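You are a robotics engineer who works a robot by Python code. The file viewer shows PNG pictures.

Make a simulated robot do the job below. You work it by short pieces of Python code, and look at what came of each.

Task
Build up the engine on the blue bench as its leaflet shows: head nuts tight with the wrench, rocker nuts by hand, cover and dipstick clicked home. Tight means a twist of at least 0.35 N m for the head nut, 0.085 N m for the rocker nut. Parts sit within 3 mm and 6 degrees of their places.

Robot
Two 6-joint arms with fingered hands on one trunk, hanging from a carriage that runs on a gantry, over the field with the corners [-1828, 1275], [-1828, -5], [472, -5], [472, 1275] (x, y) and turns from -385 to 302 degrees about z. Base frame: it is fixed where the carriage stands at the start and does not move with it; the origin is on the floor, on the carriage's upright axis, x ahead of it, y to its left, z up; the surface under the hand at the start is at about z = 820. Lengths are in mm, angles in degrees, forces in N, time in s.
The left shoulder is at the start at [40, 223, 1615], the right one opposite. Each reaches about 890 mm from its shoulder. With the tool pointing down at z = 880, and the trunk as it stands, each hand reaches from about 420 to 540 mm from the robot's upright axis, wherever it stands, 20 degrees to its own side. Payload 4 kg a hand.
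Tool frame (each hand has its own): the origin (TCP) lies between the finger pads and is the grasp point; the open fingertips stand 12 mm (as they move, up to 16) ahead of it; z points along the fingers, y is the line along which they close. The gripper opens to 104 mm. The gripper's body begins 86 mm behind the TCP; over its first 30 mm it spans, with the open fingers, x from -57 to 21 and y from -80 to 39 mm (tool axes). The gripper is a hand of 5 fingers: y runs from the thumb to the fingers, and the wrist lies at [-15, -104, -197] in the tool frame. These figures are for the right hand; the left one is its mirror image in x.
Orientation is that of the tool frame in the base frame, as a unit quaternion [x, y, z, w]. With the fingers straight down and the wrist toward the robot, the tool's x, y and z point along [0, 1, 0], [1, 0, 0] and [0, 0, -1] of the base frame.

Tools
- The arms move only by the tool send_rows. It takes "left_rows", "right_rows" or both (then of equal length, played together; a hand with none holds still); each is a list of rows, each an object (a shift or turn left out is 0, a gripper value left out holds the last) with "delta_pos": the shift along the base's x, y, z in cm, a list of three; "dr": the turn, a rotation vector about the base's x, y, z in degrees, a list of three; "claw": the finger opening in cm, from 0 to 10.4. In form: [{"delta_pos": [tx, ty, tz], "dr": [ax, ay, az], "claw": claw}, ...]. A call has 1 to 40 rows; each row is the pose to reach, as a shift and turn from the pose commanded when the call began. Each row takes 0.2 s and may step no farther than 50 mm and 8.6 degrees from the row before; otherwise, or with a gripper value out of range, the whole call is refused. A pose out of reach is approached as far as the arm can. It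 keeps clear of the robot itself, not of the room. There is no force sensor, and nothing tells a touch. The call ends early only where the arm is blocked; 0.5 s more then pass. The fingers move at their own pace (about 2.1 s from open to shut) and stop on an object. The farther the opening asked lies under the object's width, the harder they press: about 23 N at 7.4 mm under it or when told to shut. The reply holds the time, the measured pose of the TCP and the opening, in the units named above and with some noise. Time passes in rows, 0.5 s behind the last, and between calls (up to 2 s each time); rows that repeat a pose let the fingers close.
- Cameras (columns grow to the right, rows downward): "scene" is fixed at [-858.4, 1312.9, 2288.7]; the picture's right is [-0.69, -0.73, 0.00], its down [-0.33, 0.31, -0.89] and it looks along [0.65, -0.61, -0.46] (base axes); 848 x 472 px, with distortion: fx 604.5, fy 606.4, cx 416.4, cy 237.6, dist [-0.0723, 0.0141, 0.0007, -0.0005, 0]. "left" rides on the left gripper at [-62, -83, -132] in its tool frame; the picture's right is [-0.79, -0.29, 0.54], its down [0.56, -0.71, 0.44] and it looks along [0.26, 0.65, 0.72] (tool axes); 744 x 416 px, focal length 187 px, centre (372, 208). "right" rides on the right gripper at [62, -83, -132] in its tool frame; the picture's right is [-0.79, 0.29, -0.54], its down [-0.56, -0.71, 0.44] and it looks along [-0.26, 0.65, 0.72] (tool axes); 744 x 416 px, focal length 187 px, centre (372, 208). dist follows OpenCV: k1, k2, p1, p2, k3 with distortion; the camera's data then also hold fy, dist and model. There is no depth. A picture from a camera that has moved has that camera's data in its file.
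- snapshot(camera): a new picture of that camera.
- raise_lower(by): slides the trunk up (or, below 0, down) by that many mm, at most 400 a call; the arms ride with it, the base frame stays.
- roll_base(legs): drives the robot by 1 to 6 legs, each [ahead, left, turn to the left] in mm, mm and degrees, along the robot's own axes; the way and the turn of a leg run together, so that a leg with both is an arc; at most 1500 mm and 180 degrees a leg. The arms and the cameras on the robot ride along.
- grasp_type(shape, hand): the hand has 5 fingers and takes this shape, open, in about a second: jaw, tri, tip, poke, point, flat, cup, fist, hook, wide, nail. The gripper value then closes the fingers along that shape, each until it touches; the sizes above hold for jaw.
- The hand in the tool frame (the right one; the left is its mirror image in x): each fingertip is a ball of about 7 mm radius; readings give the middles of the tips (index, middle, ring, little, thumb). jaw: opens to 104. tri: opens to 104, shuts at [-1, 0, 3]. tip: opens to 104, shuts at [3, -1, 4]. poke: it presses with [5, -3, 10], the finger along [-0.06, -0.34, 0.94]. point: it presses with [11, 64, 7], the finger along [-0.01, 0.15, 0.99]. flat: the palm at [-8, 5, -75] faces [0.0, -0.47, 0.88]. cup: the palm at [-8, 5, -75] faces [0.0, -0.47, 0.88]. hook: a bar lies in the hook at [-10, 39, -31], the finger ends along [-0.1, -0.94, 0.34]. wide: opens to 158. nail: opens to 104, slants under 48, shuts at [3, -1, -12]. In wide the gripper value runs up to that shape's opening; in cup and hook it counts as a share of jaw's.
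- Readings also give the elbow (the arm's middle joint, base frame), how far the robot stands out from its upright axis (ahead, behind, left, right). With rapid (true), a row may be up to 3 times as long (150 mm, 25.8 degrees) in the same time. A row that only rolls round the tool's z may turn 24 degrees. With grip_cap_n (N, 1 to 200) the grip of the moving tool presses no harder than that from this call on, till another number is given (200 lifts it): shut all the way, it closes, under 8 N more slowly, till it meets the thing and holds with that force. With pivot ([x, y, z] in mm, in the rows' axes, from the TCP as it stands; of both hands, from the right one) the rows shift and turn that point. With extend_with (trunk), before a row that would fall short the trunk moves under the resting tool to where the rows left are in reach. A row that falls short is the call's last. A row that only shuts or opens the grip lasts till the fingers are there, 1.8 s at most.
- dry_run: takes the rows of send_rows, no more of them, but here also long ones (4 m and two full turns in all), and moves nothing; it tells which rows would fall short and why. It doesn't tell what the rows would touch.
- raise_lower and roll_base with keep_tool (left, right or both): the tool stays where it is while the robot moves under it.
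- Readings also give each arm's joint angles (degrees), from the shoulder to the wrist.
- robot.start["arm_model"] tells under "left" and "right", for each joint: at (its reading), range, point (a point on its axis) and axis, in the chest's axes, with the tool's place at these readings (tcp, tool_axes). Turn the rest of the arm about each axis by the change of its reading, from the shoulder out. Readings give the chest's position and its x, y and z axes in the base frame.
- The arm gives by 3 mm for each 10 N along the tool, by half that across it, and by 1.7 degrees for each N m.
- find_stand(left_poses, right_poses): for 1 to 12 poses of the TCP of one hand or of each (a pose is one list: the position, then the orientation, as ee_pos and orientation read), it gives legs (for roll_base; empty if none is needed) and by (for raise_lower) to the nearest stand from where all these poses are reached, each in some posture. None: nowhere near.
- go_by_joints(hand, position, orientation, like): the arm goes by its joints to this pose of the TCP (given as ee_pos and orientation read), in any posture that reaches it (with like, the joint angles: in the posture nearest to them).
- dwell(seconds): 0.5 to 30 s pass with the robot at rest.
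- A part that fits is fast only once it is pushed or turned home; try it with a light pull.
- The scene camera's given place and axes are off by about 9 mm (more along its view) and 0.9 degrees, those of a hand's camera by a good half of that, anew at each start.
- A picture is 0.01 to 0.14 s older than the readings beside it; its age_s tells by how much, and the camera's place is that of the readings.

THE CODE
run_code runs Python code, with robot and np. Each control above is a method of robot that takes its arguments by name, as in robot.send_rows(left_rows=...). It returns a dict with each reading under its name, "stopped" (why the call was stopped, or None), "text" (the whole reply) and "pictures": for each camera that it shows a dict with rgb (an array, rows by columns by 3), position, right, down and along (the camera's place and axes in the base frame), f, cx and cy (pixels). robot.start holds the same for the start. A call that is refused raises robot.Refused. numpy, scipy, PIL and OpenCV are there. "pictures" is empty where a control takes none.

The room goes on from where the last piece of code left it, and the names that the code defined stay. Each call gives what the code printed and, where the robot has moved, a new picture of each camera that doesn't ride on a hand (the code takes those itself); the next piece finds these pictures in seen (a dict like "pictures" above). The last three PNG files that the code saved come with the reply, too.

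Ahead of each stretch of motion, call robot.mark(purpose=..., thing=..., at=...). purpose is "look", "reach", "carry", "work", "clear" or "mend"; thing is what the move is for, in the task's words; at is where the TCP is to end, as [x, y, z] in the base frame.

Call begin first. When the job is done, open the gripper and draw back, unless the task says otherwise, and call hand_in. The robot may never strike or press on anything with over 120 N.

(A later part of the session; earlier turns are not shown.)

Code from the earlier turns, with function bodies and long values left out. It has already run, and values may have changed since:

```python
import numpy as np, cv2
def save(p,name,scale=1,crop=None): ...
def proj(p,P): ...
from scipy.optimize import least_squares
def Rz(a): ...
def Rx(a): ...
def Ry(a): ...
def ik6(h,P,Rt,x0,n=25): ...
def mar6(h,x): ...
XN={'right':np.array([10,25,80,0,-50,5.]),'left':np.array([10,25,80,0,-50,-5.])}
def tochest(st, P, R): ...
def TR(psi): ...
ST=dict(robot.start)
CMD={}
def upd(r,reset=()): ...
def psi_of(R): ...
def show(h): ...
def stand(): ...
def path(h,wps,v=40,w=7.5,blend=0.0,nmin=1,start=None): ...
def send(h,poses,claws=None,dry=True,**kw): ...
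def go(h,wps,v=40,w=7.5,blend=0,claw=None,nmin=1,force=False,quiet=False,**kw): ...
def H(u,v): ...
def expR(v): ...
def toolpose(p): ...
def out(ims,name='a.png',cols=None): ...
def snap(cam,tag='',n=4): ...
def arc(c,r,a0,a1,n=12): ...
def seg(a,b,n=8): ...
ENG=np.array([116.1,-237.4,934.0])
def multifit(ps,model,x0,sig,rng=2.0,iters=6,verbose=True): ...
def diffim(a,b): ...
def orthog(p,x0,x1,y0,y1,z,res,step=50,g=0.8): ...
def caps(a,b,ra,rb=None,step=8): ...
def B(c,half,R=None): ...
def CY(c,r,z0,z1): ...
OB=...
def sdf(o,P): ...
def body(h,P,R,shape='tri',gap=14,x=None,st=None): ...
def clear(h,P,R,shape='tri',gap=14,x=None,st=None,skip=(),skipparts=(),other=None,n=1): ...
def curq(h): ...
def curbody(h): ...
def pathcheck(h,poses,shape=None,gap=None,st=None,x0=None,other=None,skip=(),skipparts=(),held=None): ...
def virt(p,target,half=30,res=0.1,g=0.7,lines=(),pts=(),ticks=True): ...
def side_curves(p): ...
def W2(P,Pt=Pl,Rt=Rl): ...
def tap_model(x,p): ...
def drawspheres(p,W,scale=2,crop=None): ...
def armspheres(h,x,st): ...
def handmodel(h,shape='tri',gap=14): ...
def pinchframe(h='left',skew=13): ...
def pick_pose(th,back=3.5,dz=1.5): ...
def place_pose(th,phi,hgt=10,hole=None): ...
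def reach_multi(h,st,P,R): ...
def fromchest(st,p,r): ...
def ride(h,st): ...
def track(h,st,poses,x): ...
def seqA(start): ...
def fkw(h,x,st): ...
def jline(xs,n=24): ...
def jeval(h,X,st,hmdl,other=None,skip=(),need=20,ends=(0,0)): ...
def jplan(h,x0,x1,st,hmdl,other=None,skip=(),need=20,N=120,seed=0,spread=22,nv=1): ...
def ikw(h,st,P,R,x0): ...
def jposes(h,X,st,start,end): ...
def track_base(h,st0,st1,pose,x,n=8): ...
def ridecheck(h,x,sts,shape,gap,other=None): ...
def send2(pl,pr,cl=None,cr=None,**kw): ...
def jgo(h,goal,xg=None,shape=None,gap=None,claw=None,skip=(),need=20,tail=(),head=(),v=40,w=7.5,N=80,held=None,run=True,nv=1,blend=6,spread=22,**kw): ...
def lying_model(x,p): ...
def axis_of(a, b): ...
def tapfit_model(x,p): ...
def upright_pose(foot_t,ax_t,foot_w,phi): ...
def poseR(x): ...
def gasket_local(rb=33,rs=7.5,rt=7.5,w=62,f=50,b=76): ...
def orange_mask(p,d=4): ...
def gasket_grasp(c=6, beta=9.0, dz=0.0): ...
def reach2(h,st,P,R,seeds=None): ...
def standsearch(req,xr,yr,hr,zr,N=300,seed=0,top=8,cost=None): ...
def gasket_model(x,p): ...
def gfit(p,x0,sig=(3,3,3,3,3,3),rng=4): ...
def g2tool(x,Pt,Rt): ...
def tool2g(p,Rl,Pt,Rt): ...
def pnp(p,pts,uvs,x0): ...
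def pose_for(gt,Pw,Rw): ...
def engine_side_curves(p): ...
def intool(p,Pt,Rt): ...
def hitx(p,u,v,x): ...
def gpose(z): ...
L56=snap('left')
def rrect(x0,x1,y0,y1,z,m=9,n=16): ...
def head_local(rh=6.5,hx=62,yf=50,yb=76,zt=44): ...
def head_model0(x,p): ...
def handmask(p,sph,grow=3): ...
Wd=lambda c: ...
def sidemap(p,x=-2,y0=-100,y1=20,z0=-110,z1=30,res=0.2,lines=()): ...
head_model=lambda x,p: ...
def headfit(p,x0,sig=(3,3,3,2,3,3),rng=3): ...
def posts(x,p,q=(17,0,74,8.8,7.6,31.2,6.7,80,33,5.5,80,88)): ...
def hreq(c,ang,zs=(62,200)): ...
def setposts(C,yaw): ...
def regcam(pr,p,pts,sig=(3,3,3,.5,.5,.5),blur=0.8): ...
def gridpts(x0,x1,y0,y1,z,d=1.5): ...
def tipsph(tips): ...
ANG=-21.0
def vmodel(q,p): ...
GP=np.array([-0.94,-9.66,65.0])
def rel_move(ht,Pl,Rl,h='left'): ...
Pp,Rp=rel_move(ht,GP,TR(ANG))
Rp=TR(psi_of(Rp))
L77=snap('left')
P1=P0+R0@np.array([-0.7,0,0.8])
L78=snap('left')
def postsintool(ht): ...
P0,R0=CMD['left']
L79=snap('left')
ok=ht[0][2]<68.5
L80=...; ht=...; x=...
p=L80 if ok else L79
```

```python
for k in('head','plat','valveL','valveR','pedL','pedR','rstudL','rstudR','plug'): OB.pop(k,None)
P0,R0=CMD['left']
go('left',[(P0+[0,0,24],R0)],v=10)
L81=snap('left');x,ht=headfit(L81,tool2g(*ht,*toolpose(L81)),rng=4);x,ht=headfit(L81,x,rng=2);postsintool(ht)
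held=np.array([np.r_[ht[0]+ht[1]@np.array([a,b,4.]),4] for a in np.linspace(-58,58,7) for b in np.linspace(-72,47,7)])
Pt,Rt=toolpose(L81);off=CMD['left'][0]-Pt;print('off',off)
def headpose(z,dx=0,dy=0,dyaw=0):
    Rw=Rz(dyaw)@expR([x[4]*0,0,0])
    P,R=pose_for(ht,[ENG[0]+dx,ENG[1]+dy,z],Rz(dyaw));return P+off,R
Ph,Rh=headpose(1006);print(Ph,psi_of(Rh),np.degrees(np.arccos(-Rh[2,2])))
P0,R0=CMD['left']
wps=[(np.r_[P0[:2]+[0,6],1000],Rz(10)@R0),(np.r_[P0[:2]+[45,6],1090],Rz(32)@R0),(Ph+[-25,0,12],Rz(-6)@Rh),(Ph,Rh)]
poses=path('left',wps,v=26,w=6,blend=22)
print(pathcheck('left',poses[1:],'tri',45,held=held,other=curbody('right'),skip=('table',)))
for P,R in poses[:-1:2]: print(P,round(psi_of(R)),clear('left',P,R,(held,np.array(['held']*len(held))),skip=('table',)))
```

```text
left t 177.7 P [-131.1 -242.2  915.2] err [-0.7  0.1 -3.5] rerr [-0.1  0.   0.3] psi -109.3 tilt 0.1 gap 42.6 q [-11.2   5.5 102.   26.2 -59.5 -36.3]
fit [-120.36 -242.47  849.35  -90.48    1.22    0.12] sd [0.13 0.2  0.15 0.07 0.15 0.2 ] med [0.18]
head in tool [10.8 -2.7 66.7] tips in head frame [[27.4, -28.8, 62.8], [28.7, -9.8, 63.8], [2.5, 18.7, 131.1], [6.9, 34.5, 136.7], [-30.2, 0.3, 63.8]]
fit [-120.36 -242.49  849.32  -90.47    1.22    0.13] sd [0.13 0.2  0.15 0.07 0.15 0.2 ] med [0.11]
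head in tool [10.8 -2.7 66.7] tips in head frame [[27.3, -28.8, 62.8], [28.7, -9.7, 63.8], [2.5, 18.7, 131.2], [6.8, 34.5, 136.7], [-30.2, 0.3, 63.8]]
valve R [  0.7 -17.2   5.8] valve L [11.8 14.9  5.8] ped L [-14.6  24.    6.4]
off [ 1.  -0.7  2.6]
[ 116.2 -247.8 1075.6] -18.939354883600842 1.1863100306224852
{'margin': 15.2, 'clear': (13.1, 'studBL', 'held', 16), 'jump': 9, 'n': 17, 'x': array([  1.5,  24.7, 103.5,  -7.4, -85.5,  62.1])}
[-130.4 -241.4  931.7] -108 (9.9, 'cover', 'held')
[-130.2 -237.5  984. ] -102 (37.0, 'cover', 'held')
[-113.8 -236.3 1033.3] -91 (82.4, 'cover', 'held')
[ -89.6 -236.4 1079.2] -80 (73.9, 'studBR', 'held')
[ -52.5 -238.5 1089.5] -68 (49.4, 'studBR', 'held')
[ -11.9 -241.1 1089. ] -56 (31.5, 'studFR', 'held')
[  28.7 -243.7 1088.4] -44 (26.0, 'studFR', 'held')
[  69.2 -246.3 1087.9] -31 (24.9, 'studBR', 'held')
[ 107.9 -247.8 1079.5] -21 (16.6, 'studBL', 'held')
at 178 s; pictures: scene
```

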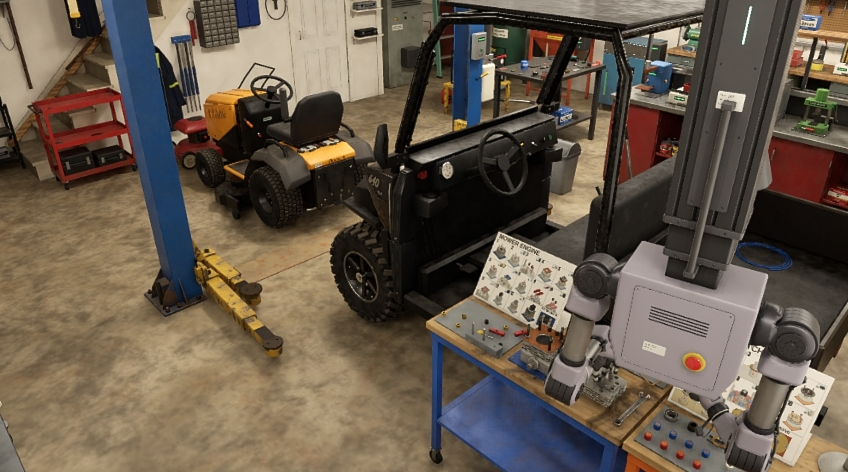

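```python
send('left',poses);show('left')
L82=snap('left');x,ht=headfit(L82,tool2g(*ht,*toolpose(L82)),rng=4);x,ht=headfit(L82,x,rng=2);postsintool(ht)
save(L82,'a.png',2)
```

```text
left t 181.7 P [ 116.2 -247.5 1074.8] err [-0.   0.3 -0.8] rerr [-0.   0.2  0.1] psi -18.8 tilt 1.2 gap 33.6 q [  1.6  24.7 103.1  -7.2 -85.2  62.2]
fit [ 121.79 -237.4  1005.49    1.99    3.02   -3.44] sd [0.47 0.19 0.31 0.14 0.15 0.44] med [0.82]
head in tool [13.3  1.1 68.7] tips in head frame [[18.5, -23.3, 64.6], [24.4, -7.0, 64.1], [4.4, 24.0, 122.6], [9.0, 41.0, 128.4], [-24.1, 2.5, 67.1]]
fit [ 123.23 -237.13 1004.94    1.59    3.22   -4.35] sd [0.49 0.18 0.33 0.13 0.14 0.48] med [0.3]
head in tool [14.1  2.4 69.3] tips in head frame [[18.3, -23.2, 65.0], [24.1, -6.8, 64.4], [4.9, 24.2, 123.1], [9.4, 41.2, 128.8], [-24.4, 2.4, 68.1]]
valve R [ -1.1 -15.3  10.3] valve L [10.6 16.5  7.5] ped L [-15.5  26.3   9.6]
at 182 s; pictures: scene, a.png
```

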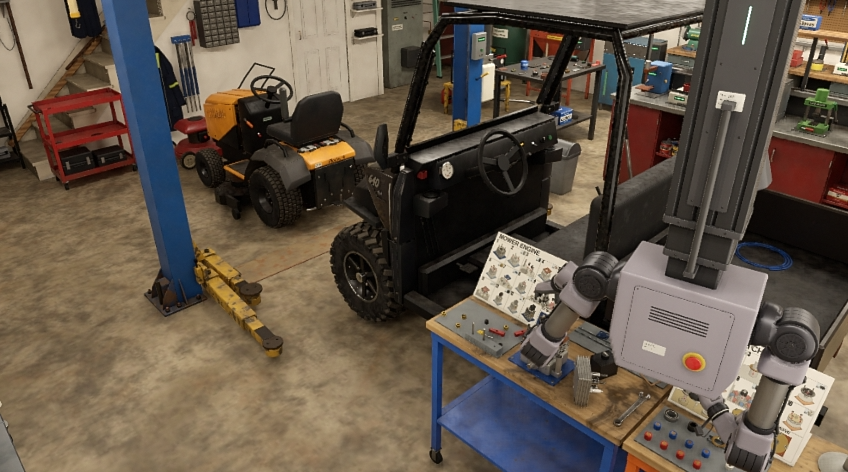

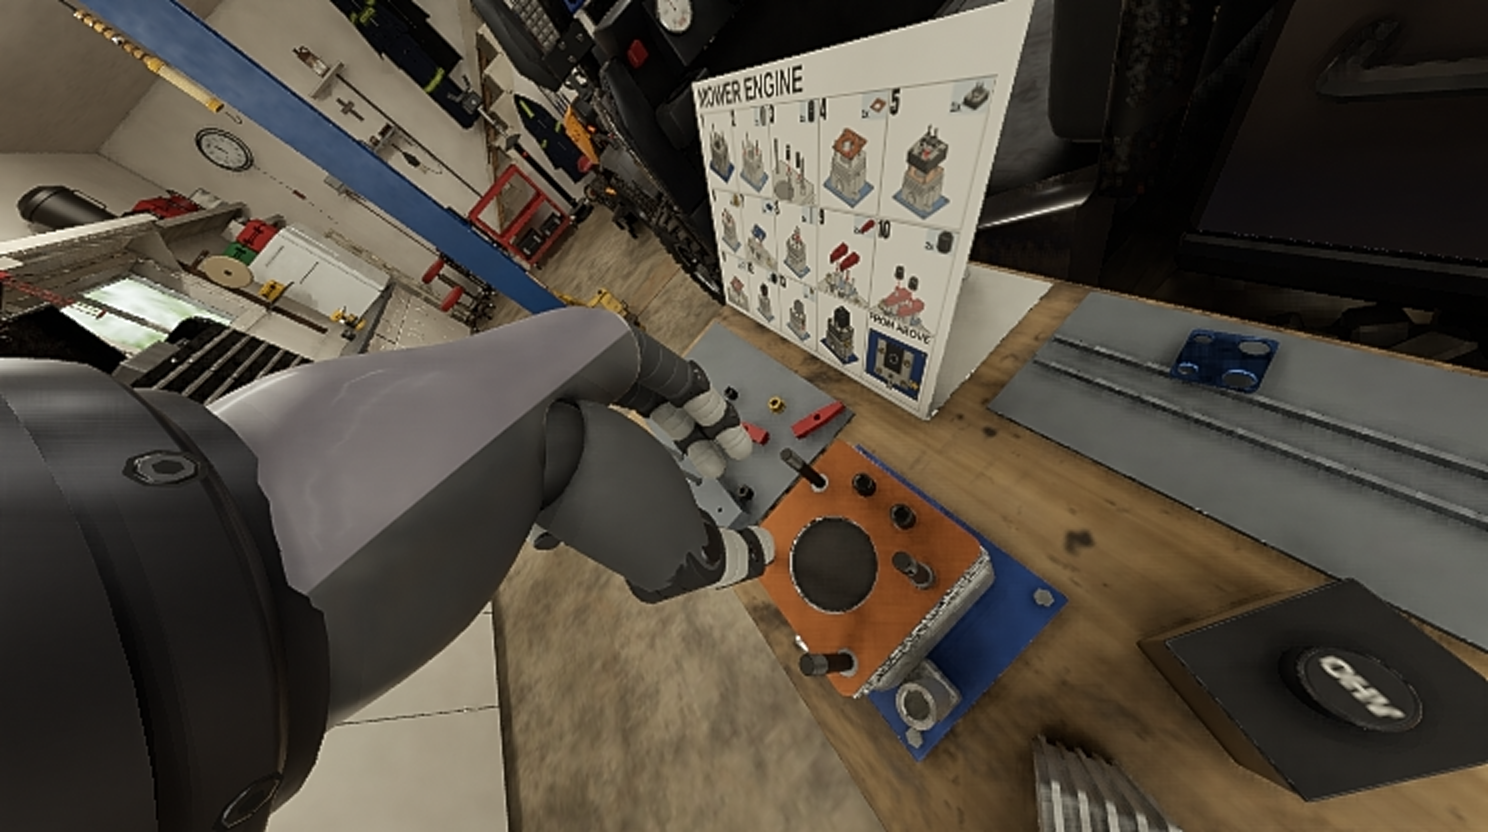

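```python
S3=snap('scene');R8=snap('right')
save(S3,'a.png',7,crop=(510,320,680,440));save(R8,'b.png',2)
```

```text
at 182 s; pictures: a.png, b.png
```

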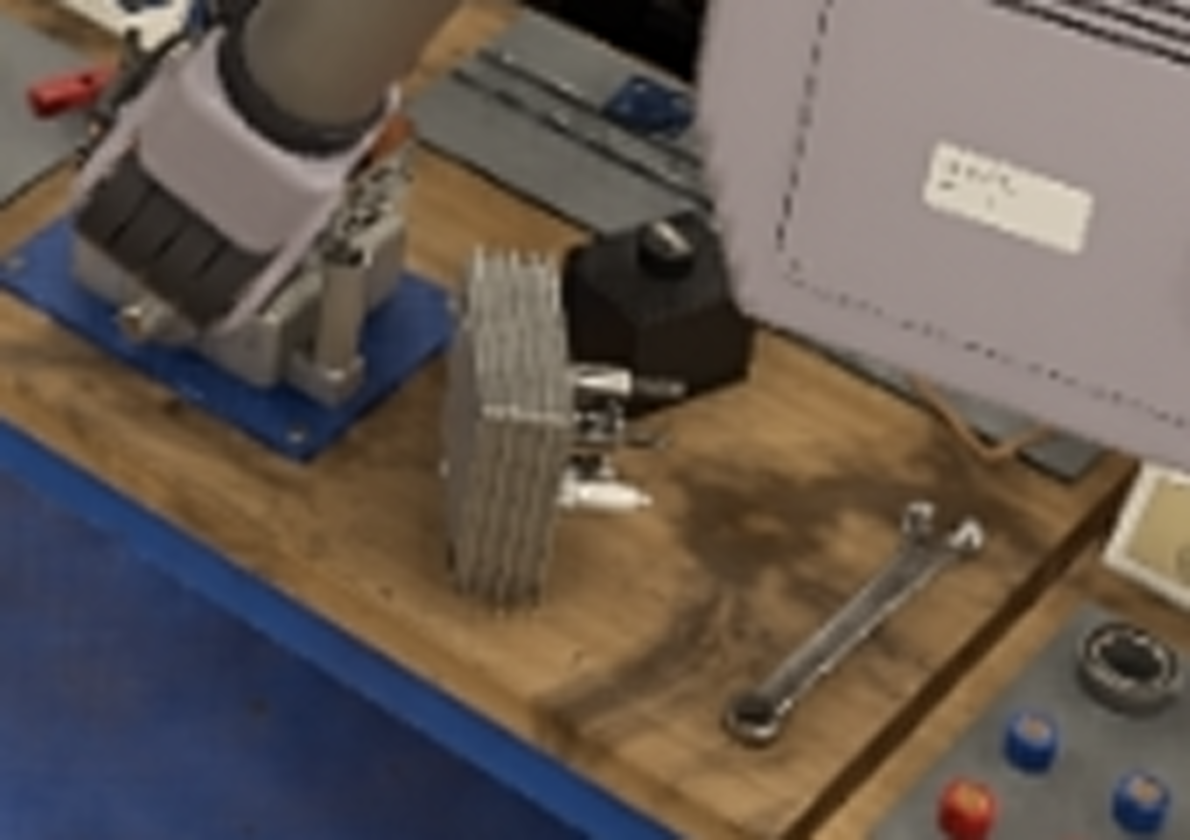

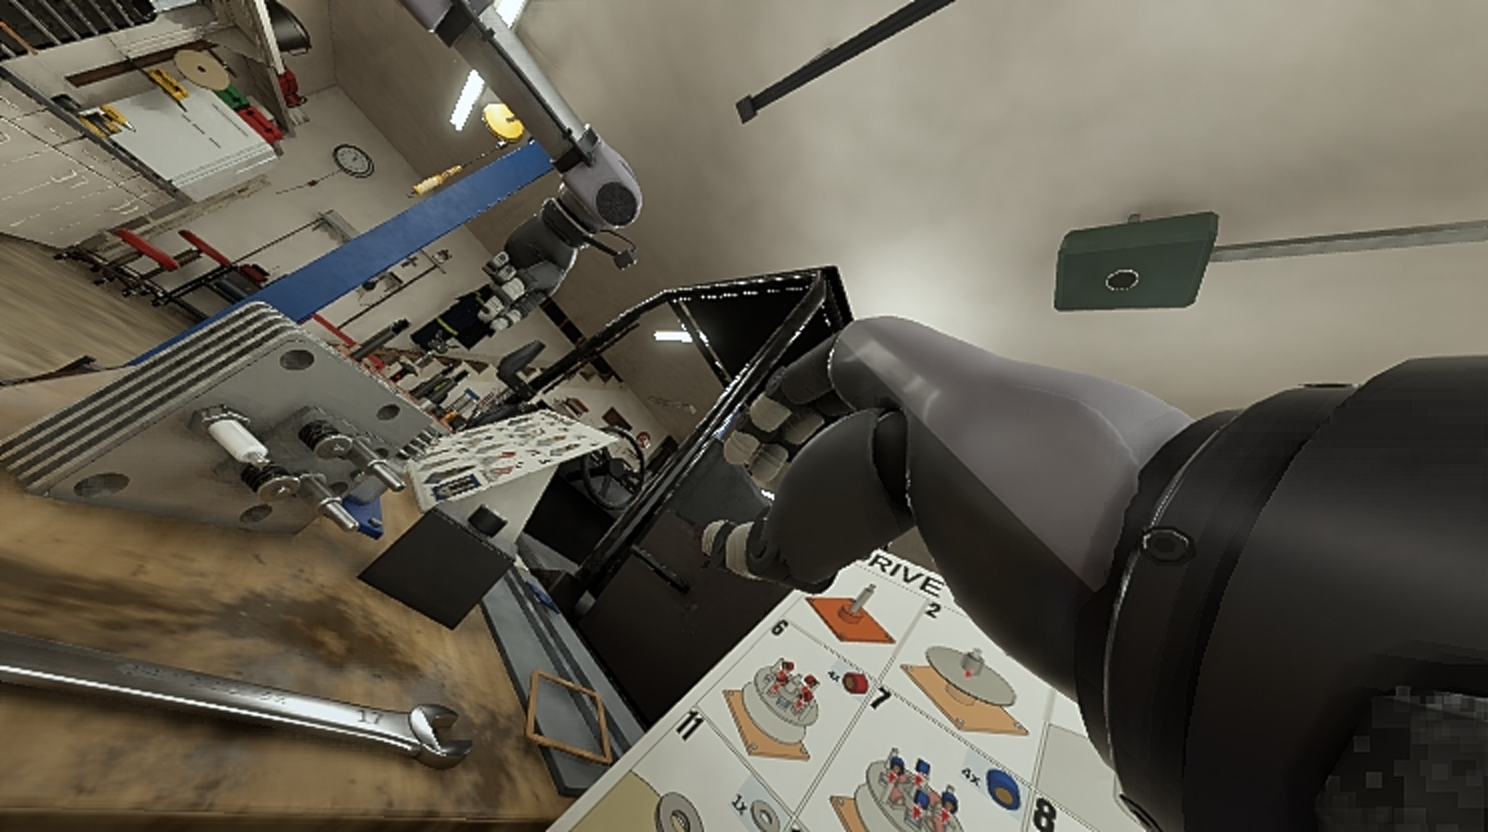

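```python
def RS(a): return Rz(a)@Ry(-90)   # standing on its right side; a = direction in which it would tip flat
print(RS(45))
loc=[[48,36,44],[48,-36,44],[-48,36,44],[-48,-36,44],[17,-31.3,108],[-17,-31.3,108],[17,-3.5,76],[-17,-3.5,76],[0,33,90]]
uv=[(295,359),(388,412),(103,486),(256,514),(398,484),(352,524),(340,448),(286,492),(272,466)]
uv=np.array([H(*u) for u in uv]);loc=np.array(loc,float)
def fr(y): return (proj(R8,y[:3]+loc@RS(y[3]).T)-uv).ravel()
s=least_squares(fr,[-50,-200,879,45],loss='soft_l1');print(s.x,np.round(s.fun,1))
def smodel(y,p):
    R=RS(y[3]);cs=head_local(7.3,62.05,50.8,75.2)+[arc([sx*17,-57.2,50.2],7.5,0,360,20) for sx in(1,-1)]
    if p is L82: cs=[cs[1],seg([62,41,0],[62,-66,0],16),seg([53,-75.2,44],[-30,-75.2,44],10),seg([53,-75.2,0],[-30,-75.2,0],10)]
    return [(y[:3]+c@R.T,0) for c in cs]
R8['mask']=None;L82['mask']=None
ys=multifit([R8],smodel,s.x,[3,3,3,2],rng=2)
box=lambda y:[y[:3]+c@RS(y[3]).T for z in(0,44) for c in rrect(-62,62,-75.2,50.8,z,m=5)]
out([virt(R8,ys[:3],half=110,res=0.3,lines=[c for c,_ in smodel(ys,R8)]),virt(L82,ys[:3]+[0,-30,0],half=110,res=0.3,lines=box(ys)),virt(S3,ys[:3],half=110,res=0.3,lines=box(ys))],'a.png')
R=RS(ys[3]);print('footprint',[np.round((ys[:3]+R@np.array([-59,b,c]))[:2]).tolist() for b in(-75,51) for c in(0,44)])
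out([orthog(L56,-300,60,-430,-100,821,0.5),orthog(L82,-300,60,-430,-100,821,0.5)],'b.png')
```

```text
[[ 0.  -0.7 -0.7]
 [ 0.   0.7 -0.7]
 [ 1.   0.   0. ]]
[ -62.1 -183.9  878.4   39.6] [ 2.   0.7 -0.6 -0.7  0.5 -0.5 -0.7 -1.3  1.8  1.8  1.7  1.8 -0.6  0.8 -0.6 -0.6 -2.2 -0.5]
fit [ -61.62 -185.37  878.12   37.26] sd [0.47 0.1  0.11 0.13] med [0.23]
footprint [[-16.0, -245.0], [-51.0, -272.0], [-92.0, -145.0], [-128.0, -171.0]]
at 182 s; pictures: b.png
```

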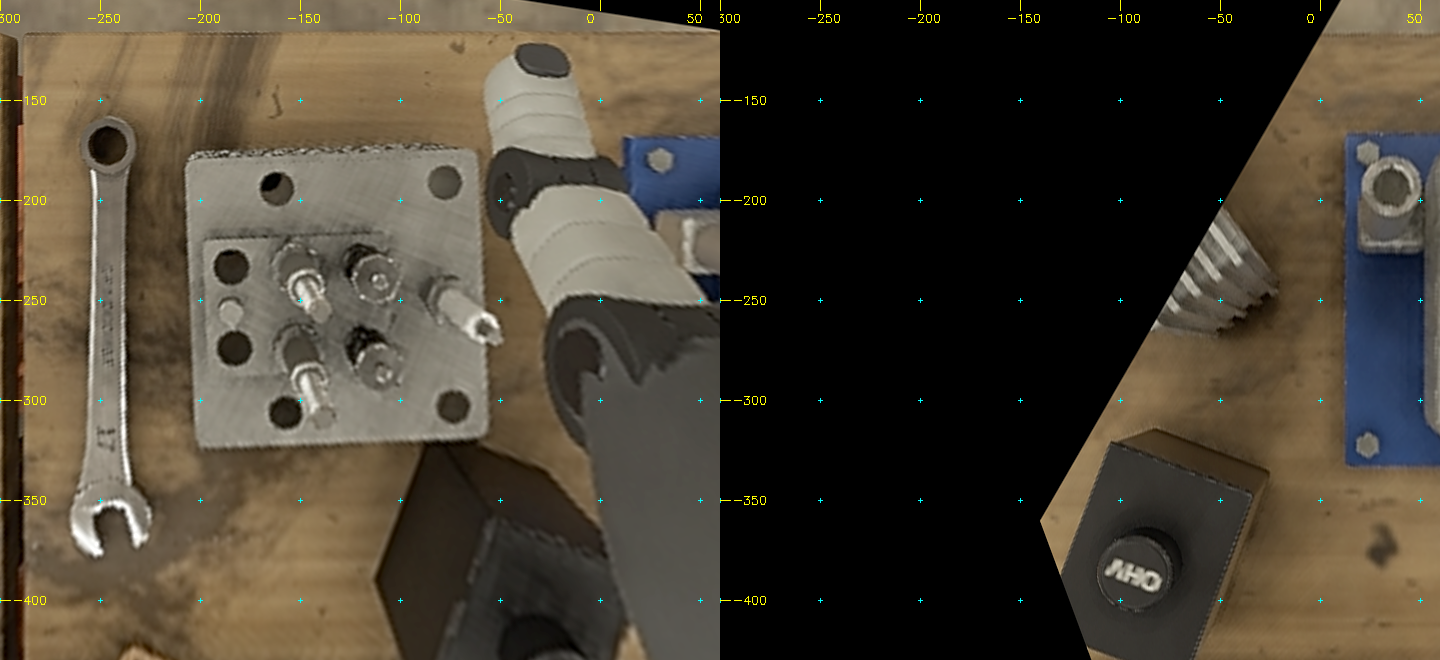

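```python
YS=ys.copy();ZT=819.6
def tip_pose(C,a,phi,gx=43.,lift=0.):
    """tool pose holding the head by its thickness; C = centre of the head once flat, phi = 0 standing .. 90 flat"""
    d=Rz(a)[:,0];E=np.r_[C[:2],ZT+lift]-57*d
    Rh=Rz(a)@Ry(phi-90);Rl=np.array([[0,0,-1],[1,0,0],[0,-1,0.]])   # tool axes in the head frame
    Rl[:,0]=np.cross(Rl[:,1],Rl[:,2])
    return E+Rh@np.array([57+gx,0,22]),Rh@Rl
a0=YS[3];C0=YS[:3]+RS(a0)@np.array([0,-12.,0])+57*Rz(a0)[:,0]
print(tip_pose(C0,a0,0)[0],psi_of(tip_pose(C0,a0,0)[1]),np.linalg.det(tip_pose(C0,a0,0)[1]))
ob=curbody('right');print('right cam',R8['position'],CMD['right'][0])
Ppk,Rpk=tip_pose(C0,a0,0)
for a in(10,25,37,50,65):
    C=np.array([-100,-212.])
    wp=[(Ppk+[0,0,70],Rpk),(Ppk,Rpk),tip_pose(C,a,0)]+[tip_pose(C,a,f) for f in range(10,71,10)]+[tip_pose(C,a,76)]
    wp+=[(wp[-1][0]+35*Rz(a)[:,0]+[0,0,18],wp[-1][1])]
    ps=path('left',wp,v=25,w=7.5)
    c=pathcheck('left',ps,'tri',50,other=ob,skip=('table',));print(a,c)
```

```text
[ -71.9 -208.2  919.6] 37.2627970316059 1.0000000000000002
right cam [-476.5 -188.9  961.3] [-364.  -312.8 1005.6]
10 {'margin': 0.0, 'clear': (-25.9, 'block', 'palm', 27), 'jump': 14, 'n': 29, 'x': array([ 12.4,  26.2,  51.3,  64.3, -84.3,  61. ])}
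25 {'margin': 1.9, 'clear': (-17.4, 'studFR', 'camera', 26), 'jump': 14, 'n': 29, 'x': array([ -2.7,  29.6,  69.2,  73. , -73. ,  78. ])}
37 {'margin': 4.0, 'clear': (7.1, 'otherarm', 'arm', 15), 'jump': 13, 'n': 29, 'x': array([-12.7,  30.7,  79.7,  74.9, -61.6,  90.3])}
50 {'margin': 6.7, 'clear': (28.5, 'studFR', 'middletip', 4), 'jump': 14, 'n': 29, 'x': array([-21.7,  29.3,  88.9,  70.8, -49.5, 104.4])}
65 {'margin': 8.3, 'clear': (28.5, 'studFR', 'middletip', 4), 'jump': 14, 'n': 29, 'x': array([-29. ,  23.3,  96.3,  57.1, -38.6, 123. ])}
at 182 s; pictures: none, as the robot has not moved
```

```python
P,R=CMD['right'];print(P+R@np.array([0,113,-15]),P+R@np.array([49,0,-60]))
robot.mark(purpose='mend',thing='cylinder head',at=[float(v) for v in P])
upd(robot.grasp_type(shape='flat',hand='right'));print(ST['right_fingertips'],ST['right_finger_gap'])
T=np.array(ST['right_fingertips']);nn=np.array([0,-0.47,0.883]);ff=np.array([0,0.883,0.47])
print(np.c_[T[:,0],(T-[-8,5,-75])@ff,(T-[-8,5,-75])@nn])
R9=snap('right');save(R9,'a.png',2);S4=snap('scene');save(S4,'b.png',6,crop=(640,340,780,460))
```

```text
[-336.  -309.4 1116.1] [-390.6 -241.2 1018.3]
[[14.8, 92.0, -20.3], [-10.0, 102.4, -16.4], [-35.1, 93.1, -19.2], [-57.7, 69.3, -31.0], [46.8, 51.8, -44.1]] 96.1
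[[ 14.8 102.5   7.4]
 [-10.  113.5   6. ]
 [-35.1 104.    7.9]
 [-57.7  77.5   8.6]
 [ 46.8  55.8   5.3]]
at 183 s; pictures: scene, a.png, b.png
```

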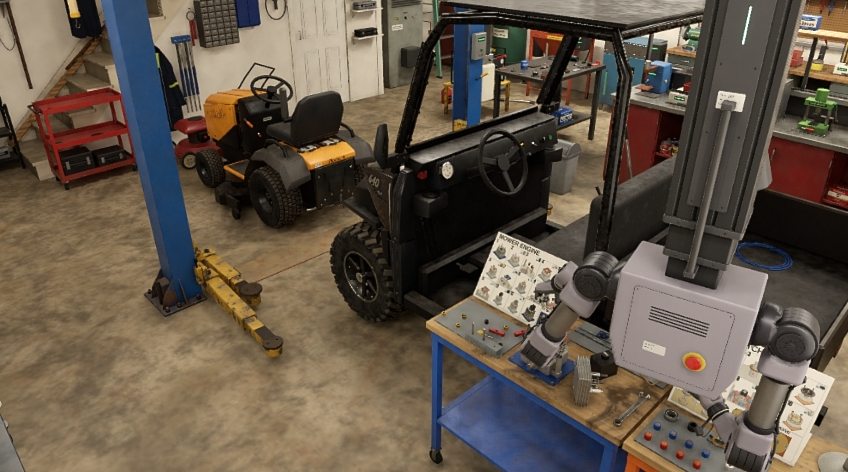

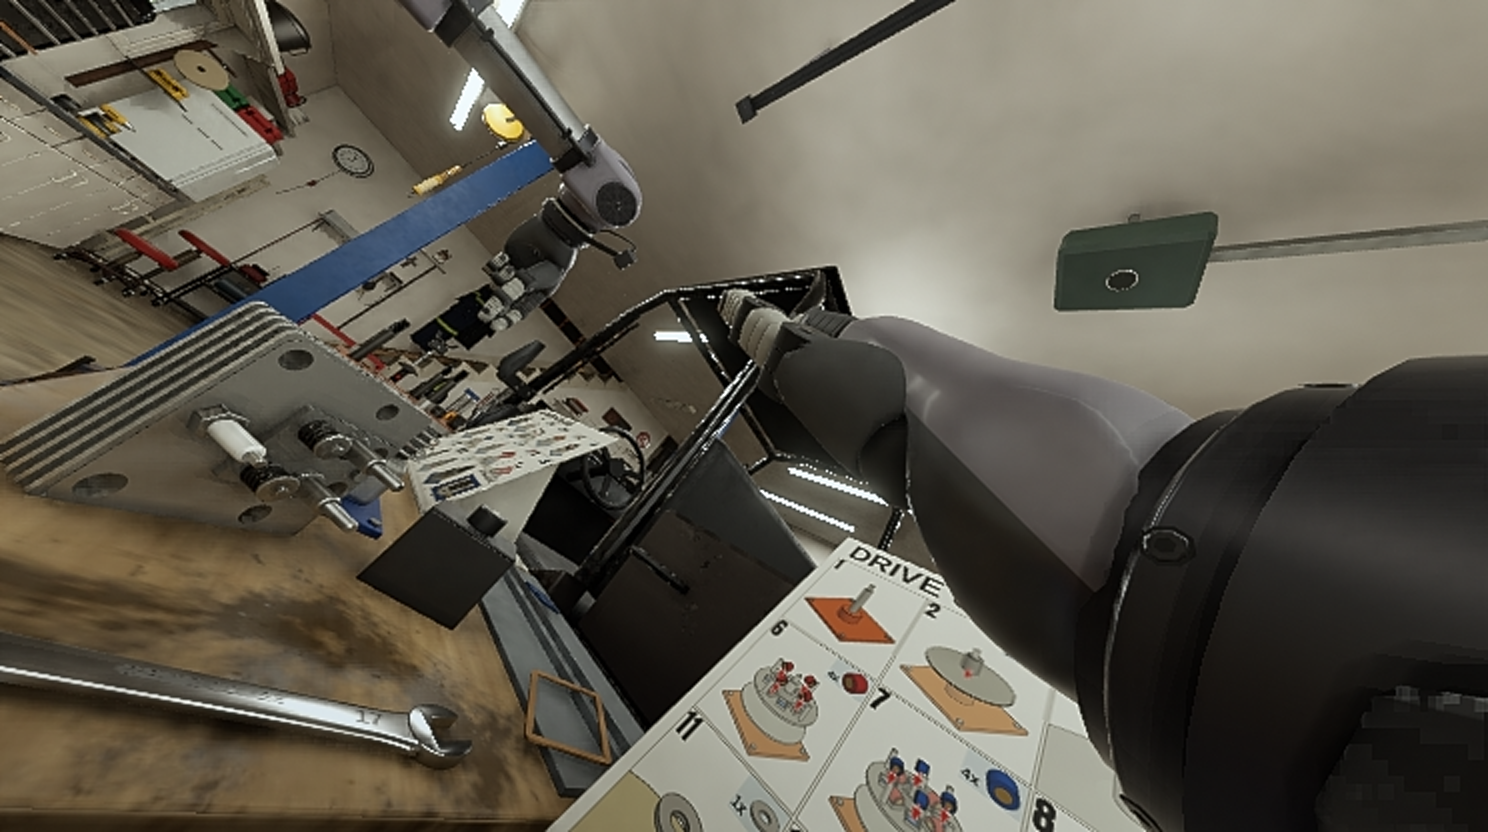

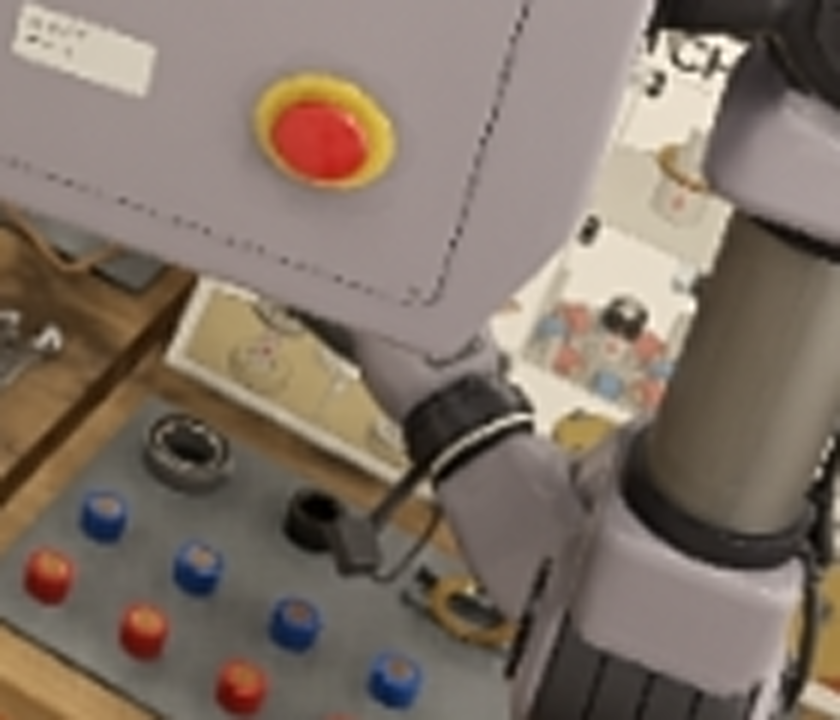

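```python
def flat_rel(h,eps=12.,gam=0.,gap=0.,zc=22.,yc=-12.):
    """tool pose of a flat hand on the head's side, in the head frame"""
    s=1 if h=='left' else -1;n0=np.array([-s,0,0.]);e=np.radians(eps)
    f=np.array([0,0,-1.])*np.cos(e)+n0*np.sin(e);n=n0*np.cos(e)+np.array([0,0,1.])*np.sin(e)
    y=0.883*f-0.47*n;z=0.47*f+0.883*n;y/=np.linalg.norm(y);z/=np.linalg.norm(z)
    R=Rx(-gam)@np.c_[np.cross(y,z),y,z]
    Cn=np.array([s*10.1,95.8,-18.6])
    return np.array([s*(57+5+gap),yc,zc])-R@Cn,R
def flat_pose(h,O,yaw,**k):
    P,R=flat_rel(h,**k);return np.array(O,float)+Rz(yaw)@P,Rz(yaw)@R
def flatmodel(h):
    S_,lab=handmodel('right','tri',14);k=np.isin(lab,['palm','wrist','camera']);A=[S_[k]];L=list(lab[k])
    for n,t,x0 in zip(('index','middle','ring','little'),T[:4],(12,-9,-29,-47)):
        c=caps(t+2*ff-2*nn,np.array([x0,25,-76.]),7.5,12);A.append(c);L+=[n]*len(c)
    c=caps(T[4],(20,-15,-85),8,18);A.append(c);L+=['thumb']*len(c);A=np.vstack(A)
    if h=='left': A[:,0]*=-1
    return A,np.array(L)
FM={h:flatmodel(h) for h in('left','right')}
OE=np.r_[ENG[:2],936.]
def O_of(C,a): return np.r_[np.array(C,float),ZT]+Rz(a)@np.array([0,12.,0])
def req2(C,a,gam,parts='pe'):
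    O=O_of(C,a);rq=[]
    for h in('left','right'):
        if 'p' in parts: rq+=[(h,*flat_pose(h,O,a,gam=gam)),(h,*flat_pose(h,O+[0,0,190],a,gam=gam))]
        if 'e' in parts: rq+=[(h,*flat_pose(h,OE+[0,0,75],0,gam=gam)),(h,*flat_pose(h,OE,0,gam=gam))]
    return rq
import time;t0=time.time()
for gam_ in(0,15):
    print('gam',gam_,'fingers point',flat_rel('left',gam=gam_)[1]@ff)
    res=standsearch(req2((-100,-212),37,gam_),(-400,150),(0,300),(-110,-45),(1450,1625),N=160,top=3)
print(time.time()-t0)
```

```text
gam 0 fingers point [-0.2  0.  -1. ]
gam 15 fingers point [-0.2 -0.3 -0.9]
10.466909170150757
at 183 s; pictures: none, as the robot has not moved
```

```python
am=robot.start['arm_model']['left']
for j in (am['joints'] if 'joints' in am else am): print(j if not isinstance(j,str) else (j,am[j]))
st_=(0,0,-90,1600)
for gam_ in(-30,0,30,50):
  for eps in(12,30):
    row=[]
    for ahead in(200,300,400,500,600):
        best=max((float(reach_multi('left',st_,*flat_pose('left',[0,-ahead,z],0,gam=gam_,eps=eps))[0]),z) for z in(750,850,950,1050))
        row.append((round(best[0]),1600-best[1]))
    print(gam_,eps,row)
```

```text
('at', [21.31, 19.43, 0.0, 72.78, 22.14, -58.19, -6.65])
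('range', [[-66.0, 170.0], [-23.0, 147.0], [0.0, 0.0], [2.0, 144.0], [-164.0, 164.0], [-115.0, 115.0], [-172.0, 172.0]])
('point', [[40.0, 152.4, 0.0], [40.0, 223.0, 0.0], [75.4, 257.3, -90.7], [186.1, 337.5, -291.3], [285.7, 356.8, -311.4], [488.1, 439.7, -297.5], [521.2, 439.7, -341.4]])
('axis', [[0.0, -1.0, 0.0], [0.9317, 0.0, 0.3633], [0.0, 0.0, 0.0], [0.1209, -0.943, -0.31], [-0.9913, -0.0985, -0.087], [0.0926, -0.9933, 0.0697], [-0.6018, 0.0, 0.7986]])
('slides', [False, False, False, False, False, False, False])
('tcp', [592.5, 424.7, -494.7])
('tool_axes', [[-0.0001, 1.0, 0.0], [1.0, 0.0001, 0.0], [0.0, 0.0, -1.0]])
-30 12 [(13, 650), (15, 650), (12, 650), (-1, 550), (-16, 550)]
-30 30 [(22, 750), (12, 650), (13, 550), (-1, 550), (-17, 550)]
0 12 [(23, 750), (22, 650), (22, 650), (22, 550), (13, 550)]
0 30 [(22, 750), (22, 750), (21, 650), (19, 550), (8, 550)]
30 12 [(21, 650), (23, 550), (24, 550), (23, 550), (23, 550)]
30 30 [(24, 750), (23, 750), (22, 650), (22, 650), (22, 550)]
50 12 [(18, 750), (16, 750), (21, 550), (22, 550), (22, 550)]
50 30 [(25, 750), (25, 650), (24, 650), (24, 650), (23, 550)]
at 183 s; pictures: none, as the robot has not moved
```

```python
print(XN,curq('left'),curq('right'))
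for h in('left','right'):
    for gam_ in(0,15):
        P,R=flat_pose(h,[0,-420,950],0,gam=gam_);sol=set()
        for q4 in(-120,-60,0,60,120):
            for q5 in(-60,60):
                for q6 in(-120,0,120):
                    x_,e=ik6(h,*tochest(st_,P,R),np.array([10,20,80,q4,q5,q6.real]),60)
                    if e<0.5: sol.add(tuple(np.round(x_).astype(int).tolist()))
        print(h,gam_,sol)
```

```text
{'right': array([ 10.,  25.,  80.,   0., -50.,   5.]), 'left': array([ 10.,  25.,  80.,   0., -50.,  -5.])} [  1.5  24.6 103.2  -7.3 -85.2  62.1] [  -7.3   -1.    77.2  121.4  -63.8 -132.4]
left 0 {(8, -13, 84, 24, -90, 92), (9, 1, 70, -142, 81, -97)}
left 15 {(-2, 0, 80, -139, 69, -107), (-3, -15, 94, 23, -79, 81)}
right 0 {(8, -13, 84, 24, -90, 92), (9, 1, 70, -142, 81, -97)}
right 15 {(-2, 0, 80, -140, 69, -107), (-3, -15, 94, 23, -79, 81)}
at 183 s; pictures: none, as the robot has not moved
```

```python
XF=np.array([5,-10,88,24,-85,88.])
def mflat(h,st,P,R):
    x_,e=ik6(h,*tochest(st,P,R),XF,40);return (min(mar6(h,x_),(x_[2]-20)/2) if e<0.5 else -e),x_
for gam_,eps in((0,13),(-10,13),(10,13),(0,20)):
    print('gam',gam_,'eps',eps)
    for dz in(500,560,620,680,740): print('  ',dz,[round(float(mflat('left',st_,*flat_pose('left',[0,-ah,1600-dz],0,gam=gam_,eps=eps))[0])) for ah in(250,300,350,400,450,500,550)])
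def tipwps(C,a):
    wp=[(Ppk+[0,0,60],Rpk),(Ppk,Rpk),tip_pose(C,a,0)]+[tip_pose(C,a,f) for f in(20,40,60,76)]
    return wp+[(wp[-1][0]+35*Rz(a)[:,0]+[0,0,18],wp[-1][1])]
def tipmargin(st,C,a):
    wp=tipwps(C,a);x_,e=ik6('left',*tochest(st,*wp[0]),np.array([5,10,100,10,-85,100.]),40)
    if e>0.5: return -50,x_
    m,j,x_=track('left',st,wp,x_);return m,x_
for a in(37,45,55):
    C=np.array([-100,-212.]);out_=[]
    for ah in(380,450,520):
        for dl in(-40,0,40):
            for dh in(-10,0,10):
                for z in(1470,1520,1570):
                    hd=a-90+dh;p=C-Rz(hd)[:2,:2]@np.array([ah,dl]);st=(p[0],p[1],hd,z)
                    if p[1]<0: continue
                    mf=min(mflat(h,st,*flat_pose(h,O_of(C,a),a,eps=15))[0] for h in('left','right'))
                    if mf<3: continue
                    out_.append((round(float(min(tipmargin(st,C,a)[0],mf)),1),round(float(tipmargin(st,C,a)[0])),round(float(mf)),np.round(st).tolist(),ah,dl,dh))
    out_.sort(reverse=True);print(a,out_[:3])
```

```text
gam 0 eps 13
   500 [-94, -57, -22, -6, 2, 7, 11]
   560 [-40, -10, 3, 6, 8, 11, 13]
   620 [1, 4, 6, 8, 10, 12, 14]
   680 [6, 7, 9, 11, 12, 14, -3]
   740 [9, 10, 12, 13, 14, -6, -38]
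gam -10 eps 13
   500 [-88, -64, -50, -31, -9, 3, 10]
   560 [-15, -5, 1, 4, 7, 12, 14]
   620 [3, 6, 8, 10, 12, 14, -6]
   680 [7, 9, 11, 12, 13, 2, -34]
   740 [10, 11, 13, 14, -4, -34, -65]
gam 10 eps 13
   500 [-106, -76, -42, -4, 4, 7, 10]
   560 [-55, -30, -1, 3, 6, 9, 11]
   620 [-6, 2, 4, 7, 9, 11, 13]
   680 [5, 6, 8, 10, 11, 13, 14]
   740 [9, 10, 11, 12, 13, 12, -19]
gam 0 eps 20
   500 [-20, -14, -3, 2, 5, 9, 13]
   560 [5, 8, 9, 11, 14, 15, 17]
   620 [9, 11, 13, 14, 15, 16, 15]
   680 [12, 13, 14, 15, 16, 15, -10]
   740 [15, 15, 16, 17, 12, -17, -44]
37 [(-50.0, -50, 14, [-329.0, 91.0, -53.0, 1570.0], 380, 0, 0), (-50.0, -50, 14, [-371.0, 147.0, -53.0, 1570.0], 450, 0, 0), (-50.0, -50, 14, [-371.0, 147.0, -53.0, 1520.0], 450, 0, 0)]
45 [(-50.0, -50, 14, [-369.0, 57.0, -45.0, 1570.0], 380, 0, 0), (-50.0, -50, 14, [-418.0, 106.0, -45.0, 1570.0], 450, 0, 0), (-50.0, -50, 14, [-418.0, 106.0, -45.0, 1520.0], 450, 0, 0)]
55 [(-50.0, -50, 14, [-411.0, 6.0, -35.0, 1570.0], 380, 0, 0), (-50.0, -50, 14, [-469.0, 46.0, -35.0, 1570.0], 450, 0, 0), (-50.0, -50, 14, [-469.0, 46.0, -35.0, 1520.0], 450, 0, 0)]
at 183 s; pictures: none, as the robot has not moved
```

```python
rs=[]
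for a in(40,50):
    C=np.array([-100,-212.])
    for X_ in(-560,-510,-451.6,-400):
        for Y_ in(40,91.3,140):
            for hd in(-90,-77.6,-65,-53):
                for z in(1504,1550,1600):
                    m,x_=tipmargin((X_,Y_,hd,z),C,a);rs.append((round(float(m),1),a,X_,Y_,hd,z))
rs.sort(reverse=True);print(rs[:8])
print([r for r in rs if r[2]==-451.6 and r[3]==91.3 and r[4]==-77.6])
st=stand();x_=curq('left')
for P,R in tipwps(C,50):
    x_,e=ik6('left',*tochest(st,P,R),x_,60);print(P,x_,round(e,1))
```

```text
[(18.0, 50, -510, 40, -90, 1600), (17.8, 50, -560, 91.3, -77.6, 1550), (16.7, 50, -451.6, 40, -90, 1600), (16.5, 50, -451.6, 91.3, -90, 1600), (16.4, 50, -560, 40, -77.6, 1550), (16.4, 40, -560, 40, -77.6, 1550), (15.3, 40, -451.6, 91.3, -90, 1600), (14.8, 50, -510, 40, -77.6, 1600)]
[(8.0, 50, -451.6, 91.3, -77.6, 1550), (8.0, 40, -451.6, 91.3, -77.6, 1600), (6.5, 50, -451.6, 91.3, -77.6, 1504), (6.0, 40, -451.6, 91.3, -77.6, 1550), (4.2, 40, -451.6, 91.3, -77.6, 1504), (1.8, 50, -451.6, 91.3, -77.6, 1600)]
[ -71.9 -208.2  979.6] [   4.2  -10.1   86.4  -44.4 -105.5  110.5] 0.0
[ -71.9 -208.2  919.6] [  4.6  -8.8  75.1 -41.6 -97.5 118. ] 0.0
[-150.8 -272.5  919.6] [  17.8  -16.5   56.   -41.1 -102.7  137.6] 0.0
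[-127.9 -245.3  921.1] [  4.3 -10.3  83.6 -23.6 -98.6 128. ] 0.0
[-106.2 -219.3  910.3] [ -7.1   2.3  97.6   4.6 -88.6 127.9] 0.0
[ -88.  -197.7  888.7] [-16.1  16.5  96.8  35.2 -66.4 124. ] 0.0
[ -77.7 -185.4  865.1] [-16.8  23.2  84.6  65.1 -51.3 103.8] 0.0
[ -55.2 -158.6  883.1] [-21.7  29.3  88.9  70.9 -49.5 104.4] 0.0
at 183 s; pictures: none, as the robot has not moved
```

```python
A_=45.;C=np.array([-108,-208.]);st=stand()
OB['head']=B(YS[:3]+RS(a0)@np.array([0,-12,22]),[62,63,22],RS(a0));OB['posts']=B(YS[:3]+RS(a0)@np.array([0,0,76]),[27,39,32],RS(a0))
ST2=(*(C-Rz(A_-90)[:2,:2]@np.array([450,0])),A_-90,1504.2);print(ST2)
for h in('left','right'): print(mflat(h,ST2,*flat_pose(h,O_of(C,A_),A_,eps=15)))
Pk,Rk=flat_pose('right',O_of(C,A_)+Rz(A_)@np.array([-110,50,70]),A_,eps=15)
Pk,Rk=fromchest(st,*tochest(ST2,Pk,Rk));print(Pk,mflat('right',st,Pk,Rk))
pr=jgo('right',(Pk,Rk),xg=XF,shape=FM['right'],run=False,need=40,w=8.0)
P0,R0=CMD['left']
pl=path('left',[(np.r_[Ppk[:2]+[60,0],1060],Rz(-15)@Rpk),(Ppk+[0,0,52],Rpk)],v=30,w=6,blend=20)
xr=ikw('right',st,Pk,Rk,XF);orr=body('right',Pk,Rk,FM['right'],0,xr,st)[0]
c=pathcheck('left',pl,'tri',70,other=orr);print(c)
ps=path('left',tipwps(C,A_),v=25,start=pl[-1]);print(pathcheck('left',ps,'tri',50,other=orr,x0=c['x'],skip=('table','head','posts')))
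print(len(pl),len(pr))
```

```text
(np.float64(-426.19805153394634), np.float64(110.1980515339464), -45.0, 1504.2)
(np.float64(13.260453066058774), array([ 12.6,  -9.7,  71. ,  30.7, -83.3,  88.5]))
(np.float64(13.268960644434978), array([ 12.6,  -9.7,  71. ,  30.7, -83.3,  88.5]))
[-493.  -337.7 1000.3] (np.float64(17.8083035961388), array([  1.3,   5.3,  98.8,  45.8, -97.2,  97.2]))
plan (5.0, (45.0, 'leaf2', 'index'), 21) {'margin': 17.8, 'clear': (45.2, 'leaf2', 'index', 19), 'jump': 12, 'n': 25, 'x': array([  1.3,   5.3,  98.8,  45.8, -97.2,  97.2])}
{'margin': 7.4, 'clear': (26.8, 'head', 'thumbtip', 11), 'jump': 7, 'n': 12, 'x': array([   4.1,   -9.9,   85. ,  -43.9, -104.5,  111.5])}
{'margin': 5.3, 'clear': (34.4, 'studFR', 'camera', 16), 'jump': 14, 'n': 20, 'x': array([-19.7,  29.7,  87.1,  72.3, -53.5,  99.6])}
12 25
at 183 s; pictures: none, as the robot has not moved
```

```python
ol=body('left',*pl[-1],handmodel('left','tri',70),70,c['x'],st)[0];cc=pathcheck('right',pr,FM['right'],other=ol);print(cc);assert cc['clear'][0]>25
robot.mark(purpose='mend',thing='cylinder head',at=[float(v) for v in Ppk])
pl2=path('left',[(np.r_[Ppk[:2]+[60,0],1060],Rz(-15)@Rpk),(Ppk+[0,0,52],Rpk)],v=16,w=3.2,blend=20)
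send2(pl2,pr,cl=72)
L83=snap('left');R10=snap('right');save(L83,'a.png',2);save(R10,'b.png',2)
```

```text
{'margin': 17.8, 'clear': (45.2, 'leaf2', 'index', 19), 'jump': 12, 'n': 25, 'x': array([  1.3,   5.3,  98.8,  45.8, -97.2,  97.2])}
left t 188.0 P [ -71.4 -209.7  969.6] err [ 0.5 -1.5 -2. ] rerr [-0.3  0.3  0. ] psi 37.3 tilt 0.4 gap 72.1 q [   4.1   -9.7   84.7  -43.3 -104.1  111.9]
right t 188.0 P [-491.4 -338.6  998.3] err [ 1.6 -0.9 -2. ] rerr [ 0.1  0.  -0.3] psi -168.1 tilt 77.0 gap 0.0 q [  1.4   5.1  98.5  45.7 -97.   97.2]
at 188 s; pictures: scene, a.png, b.png
```

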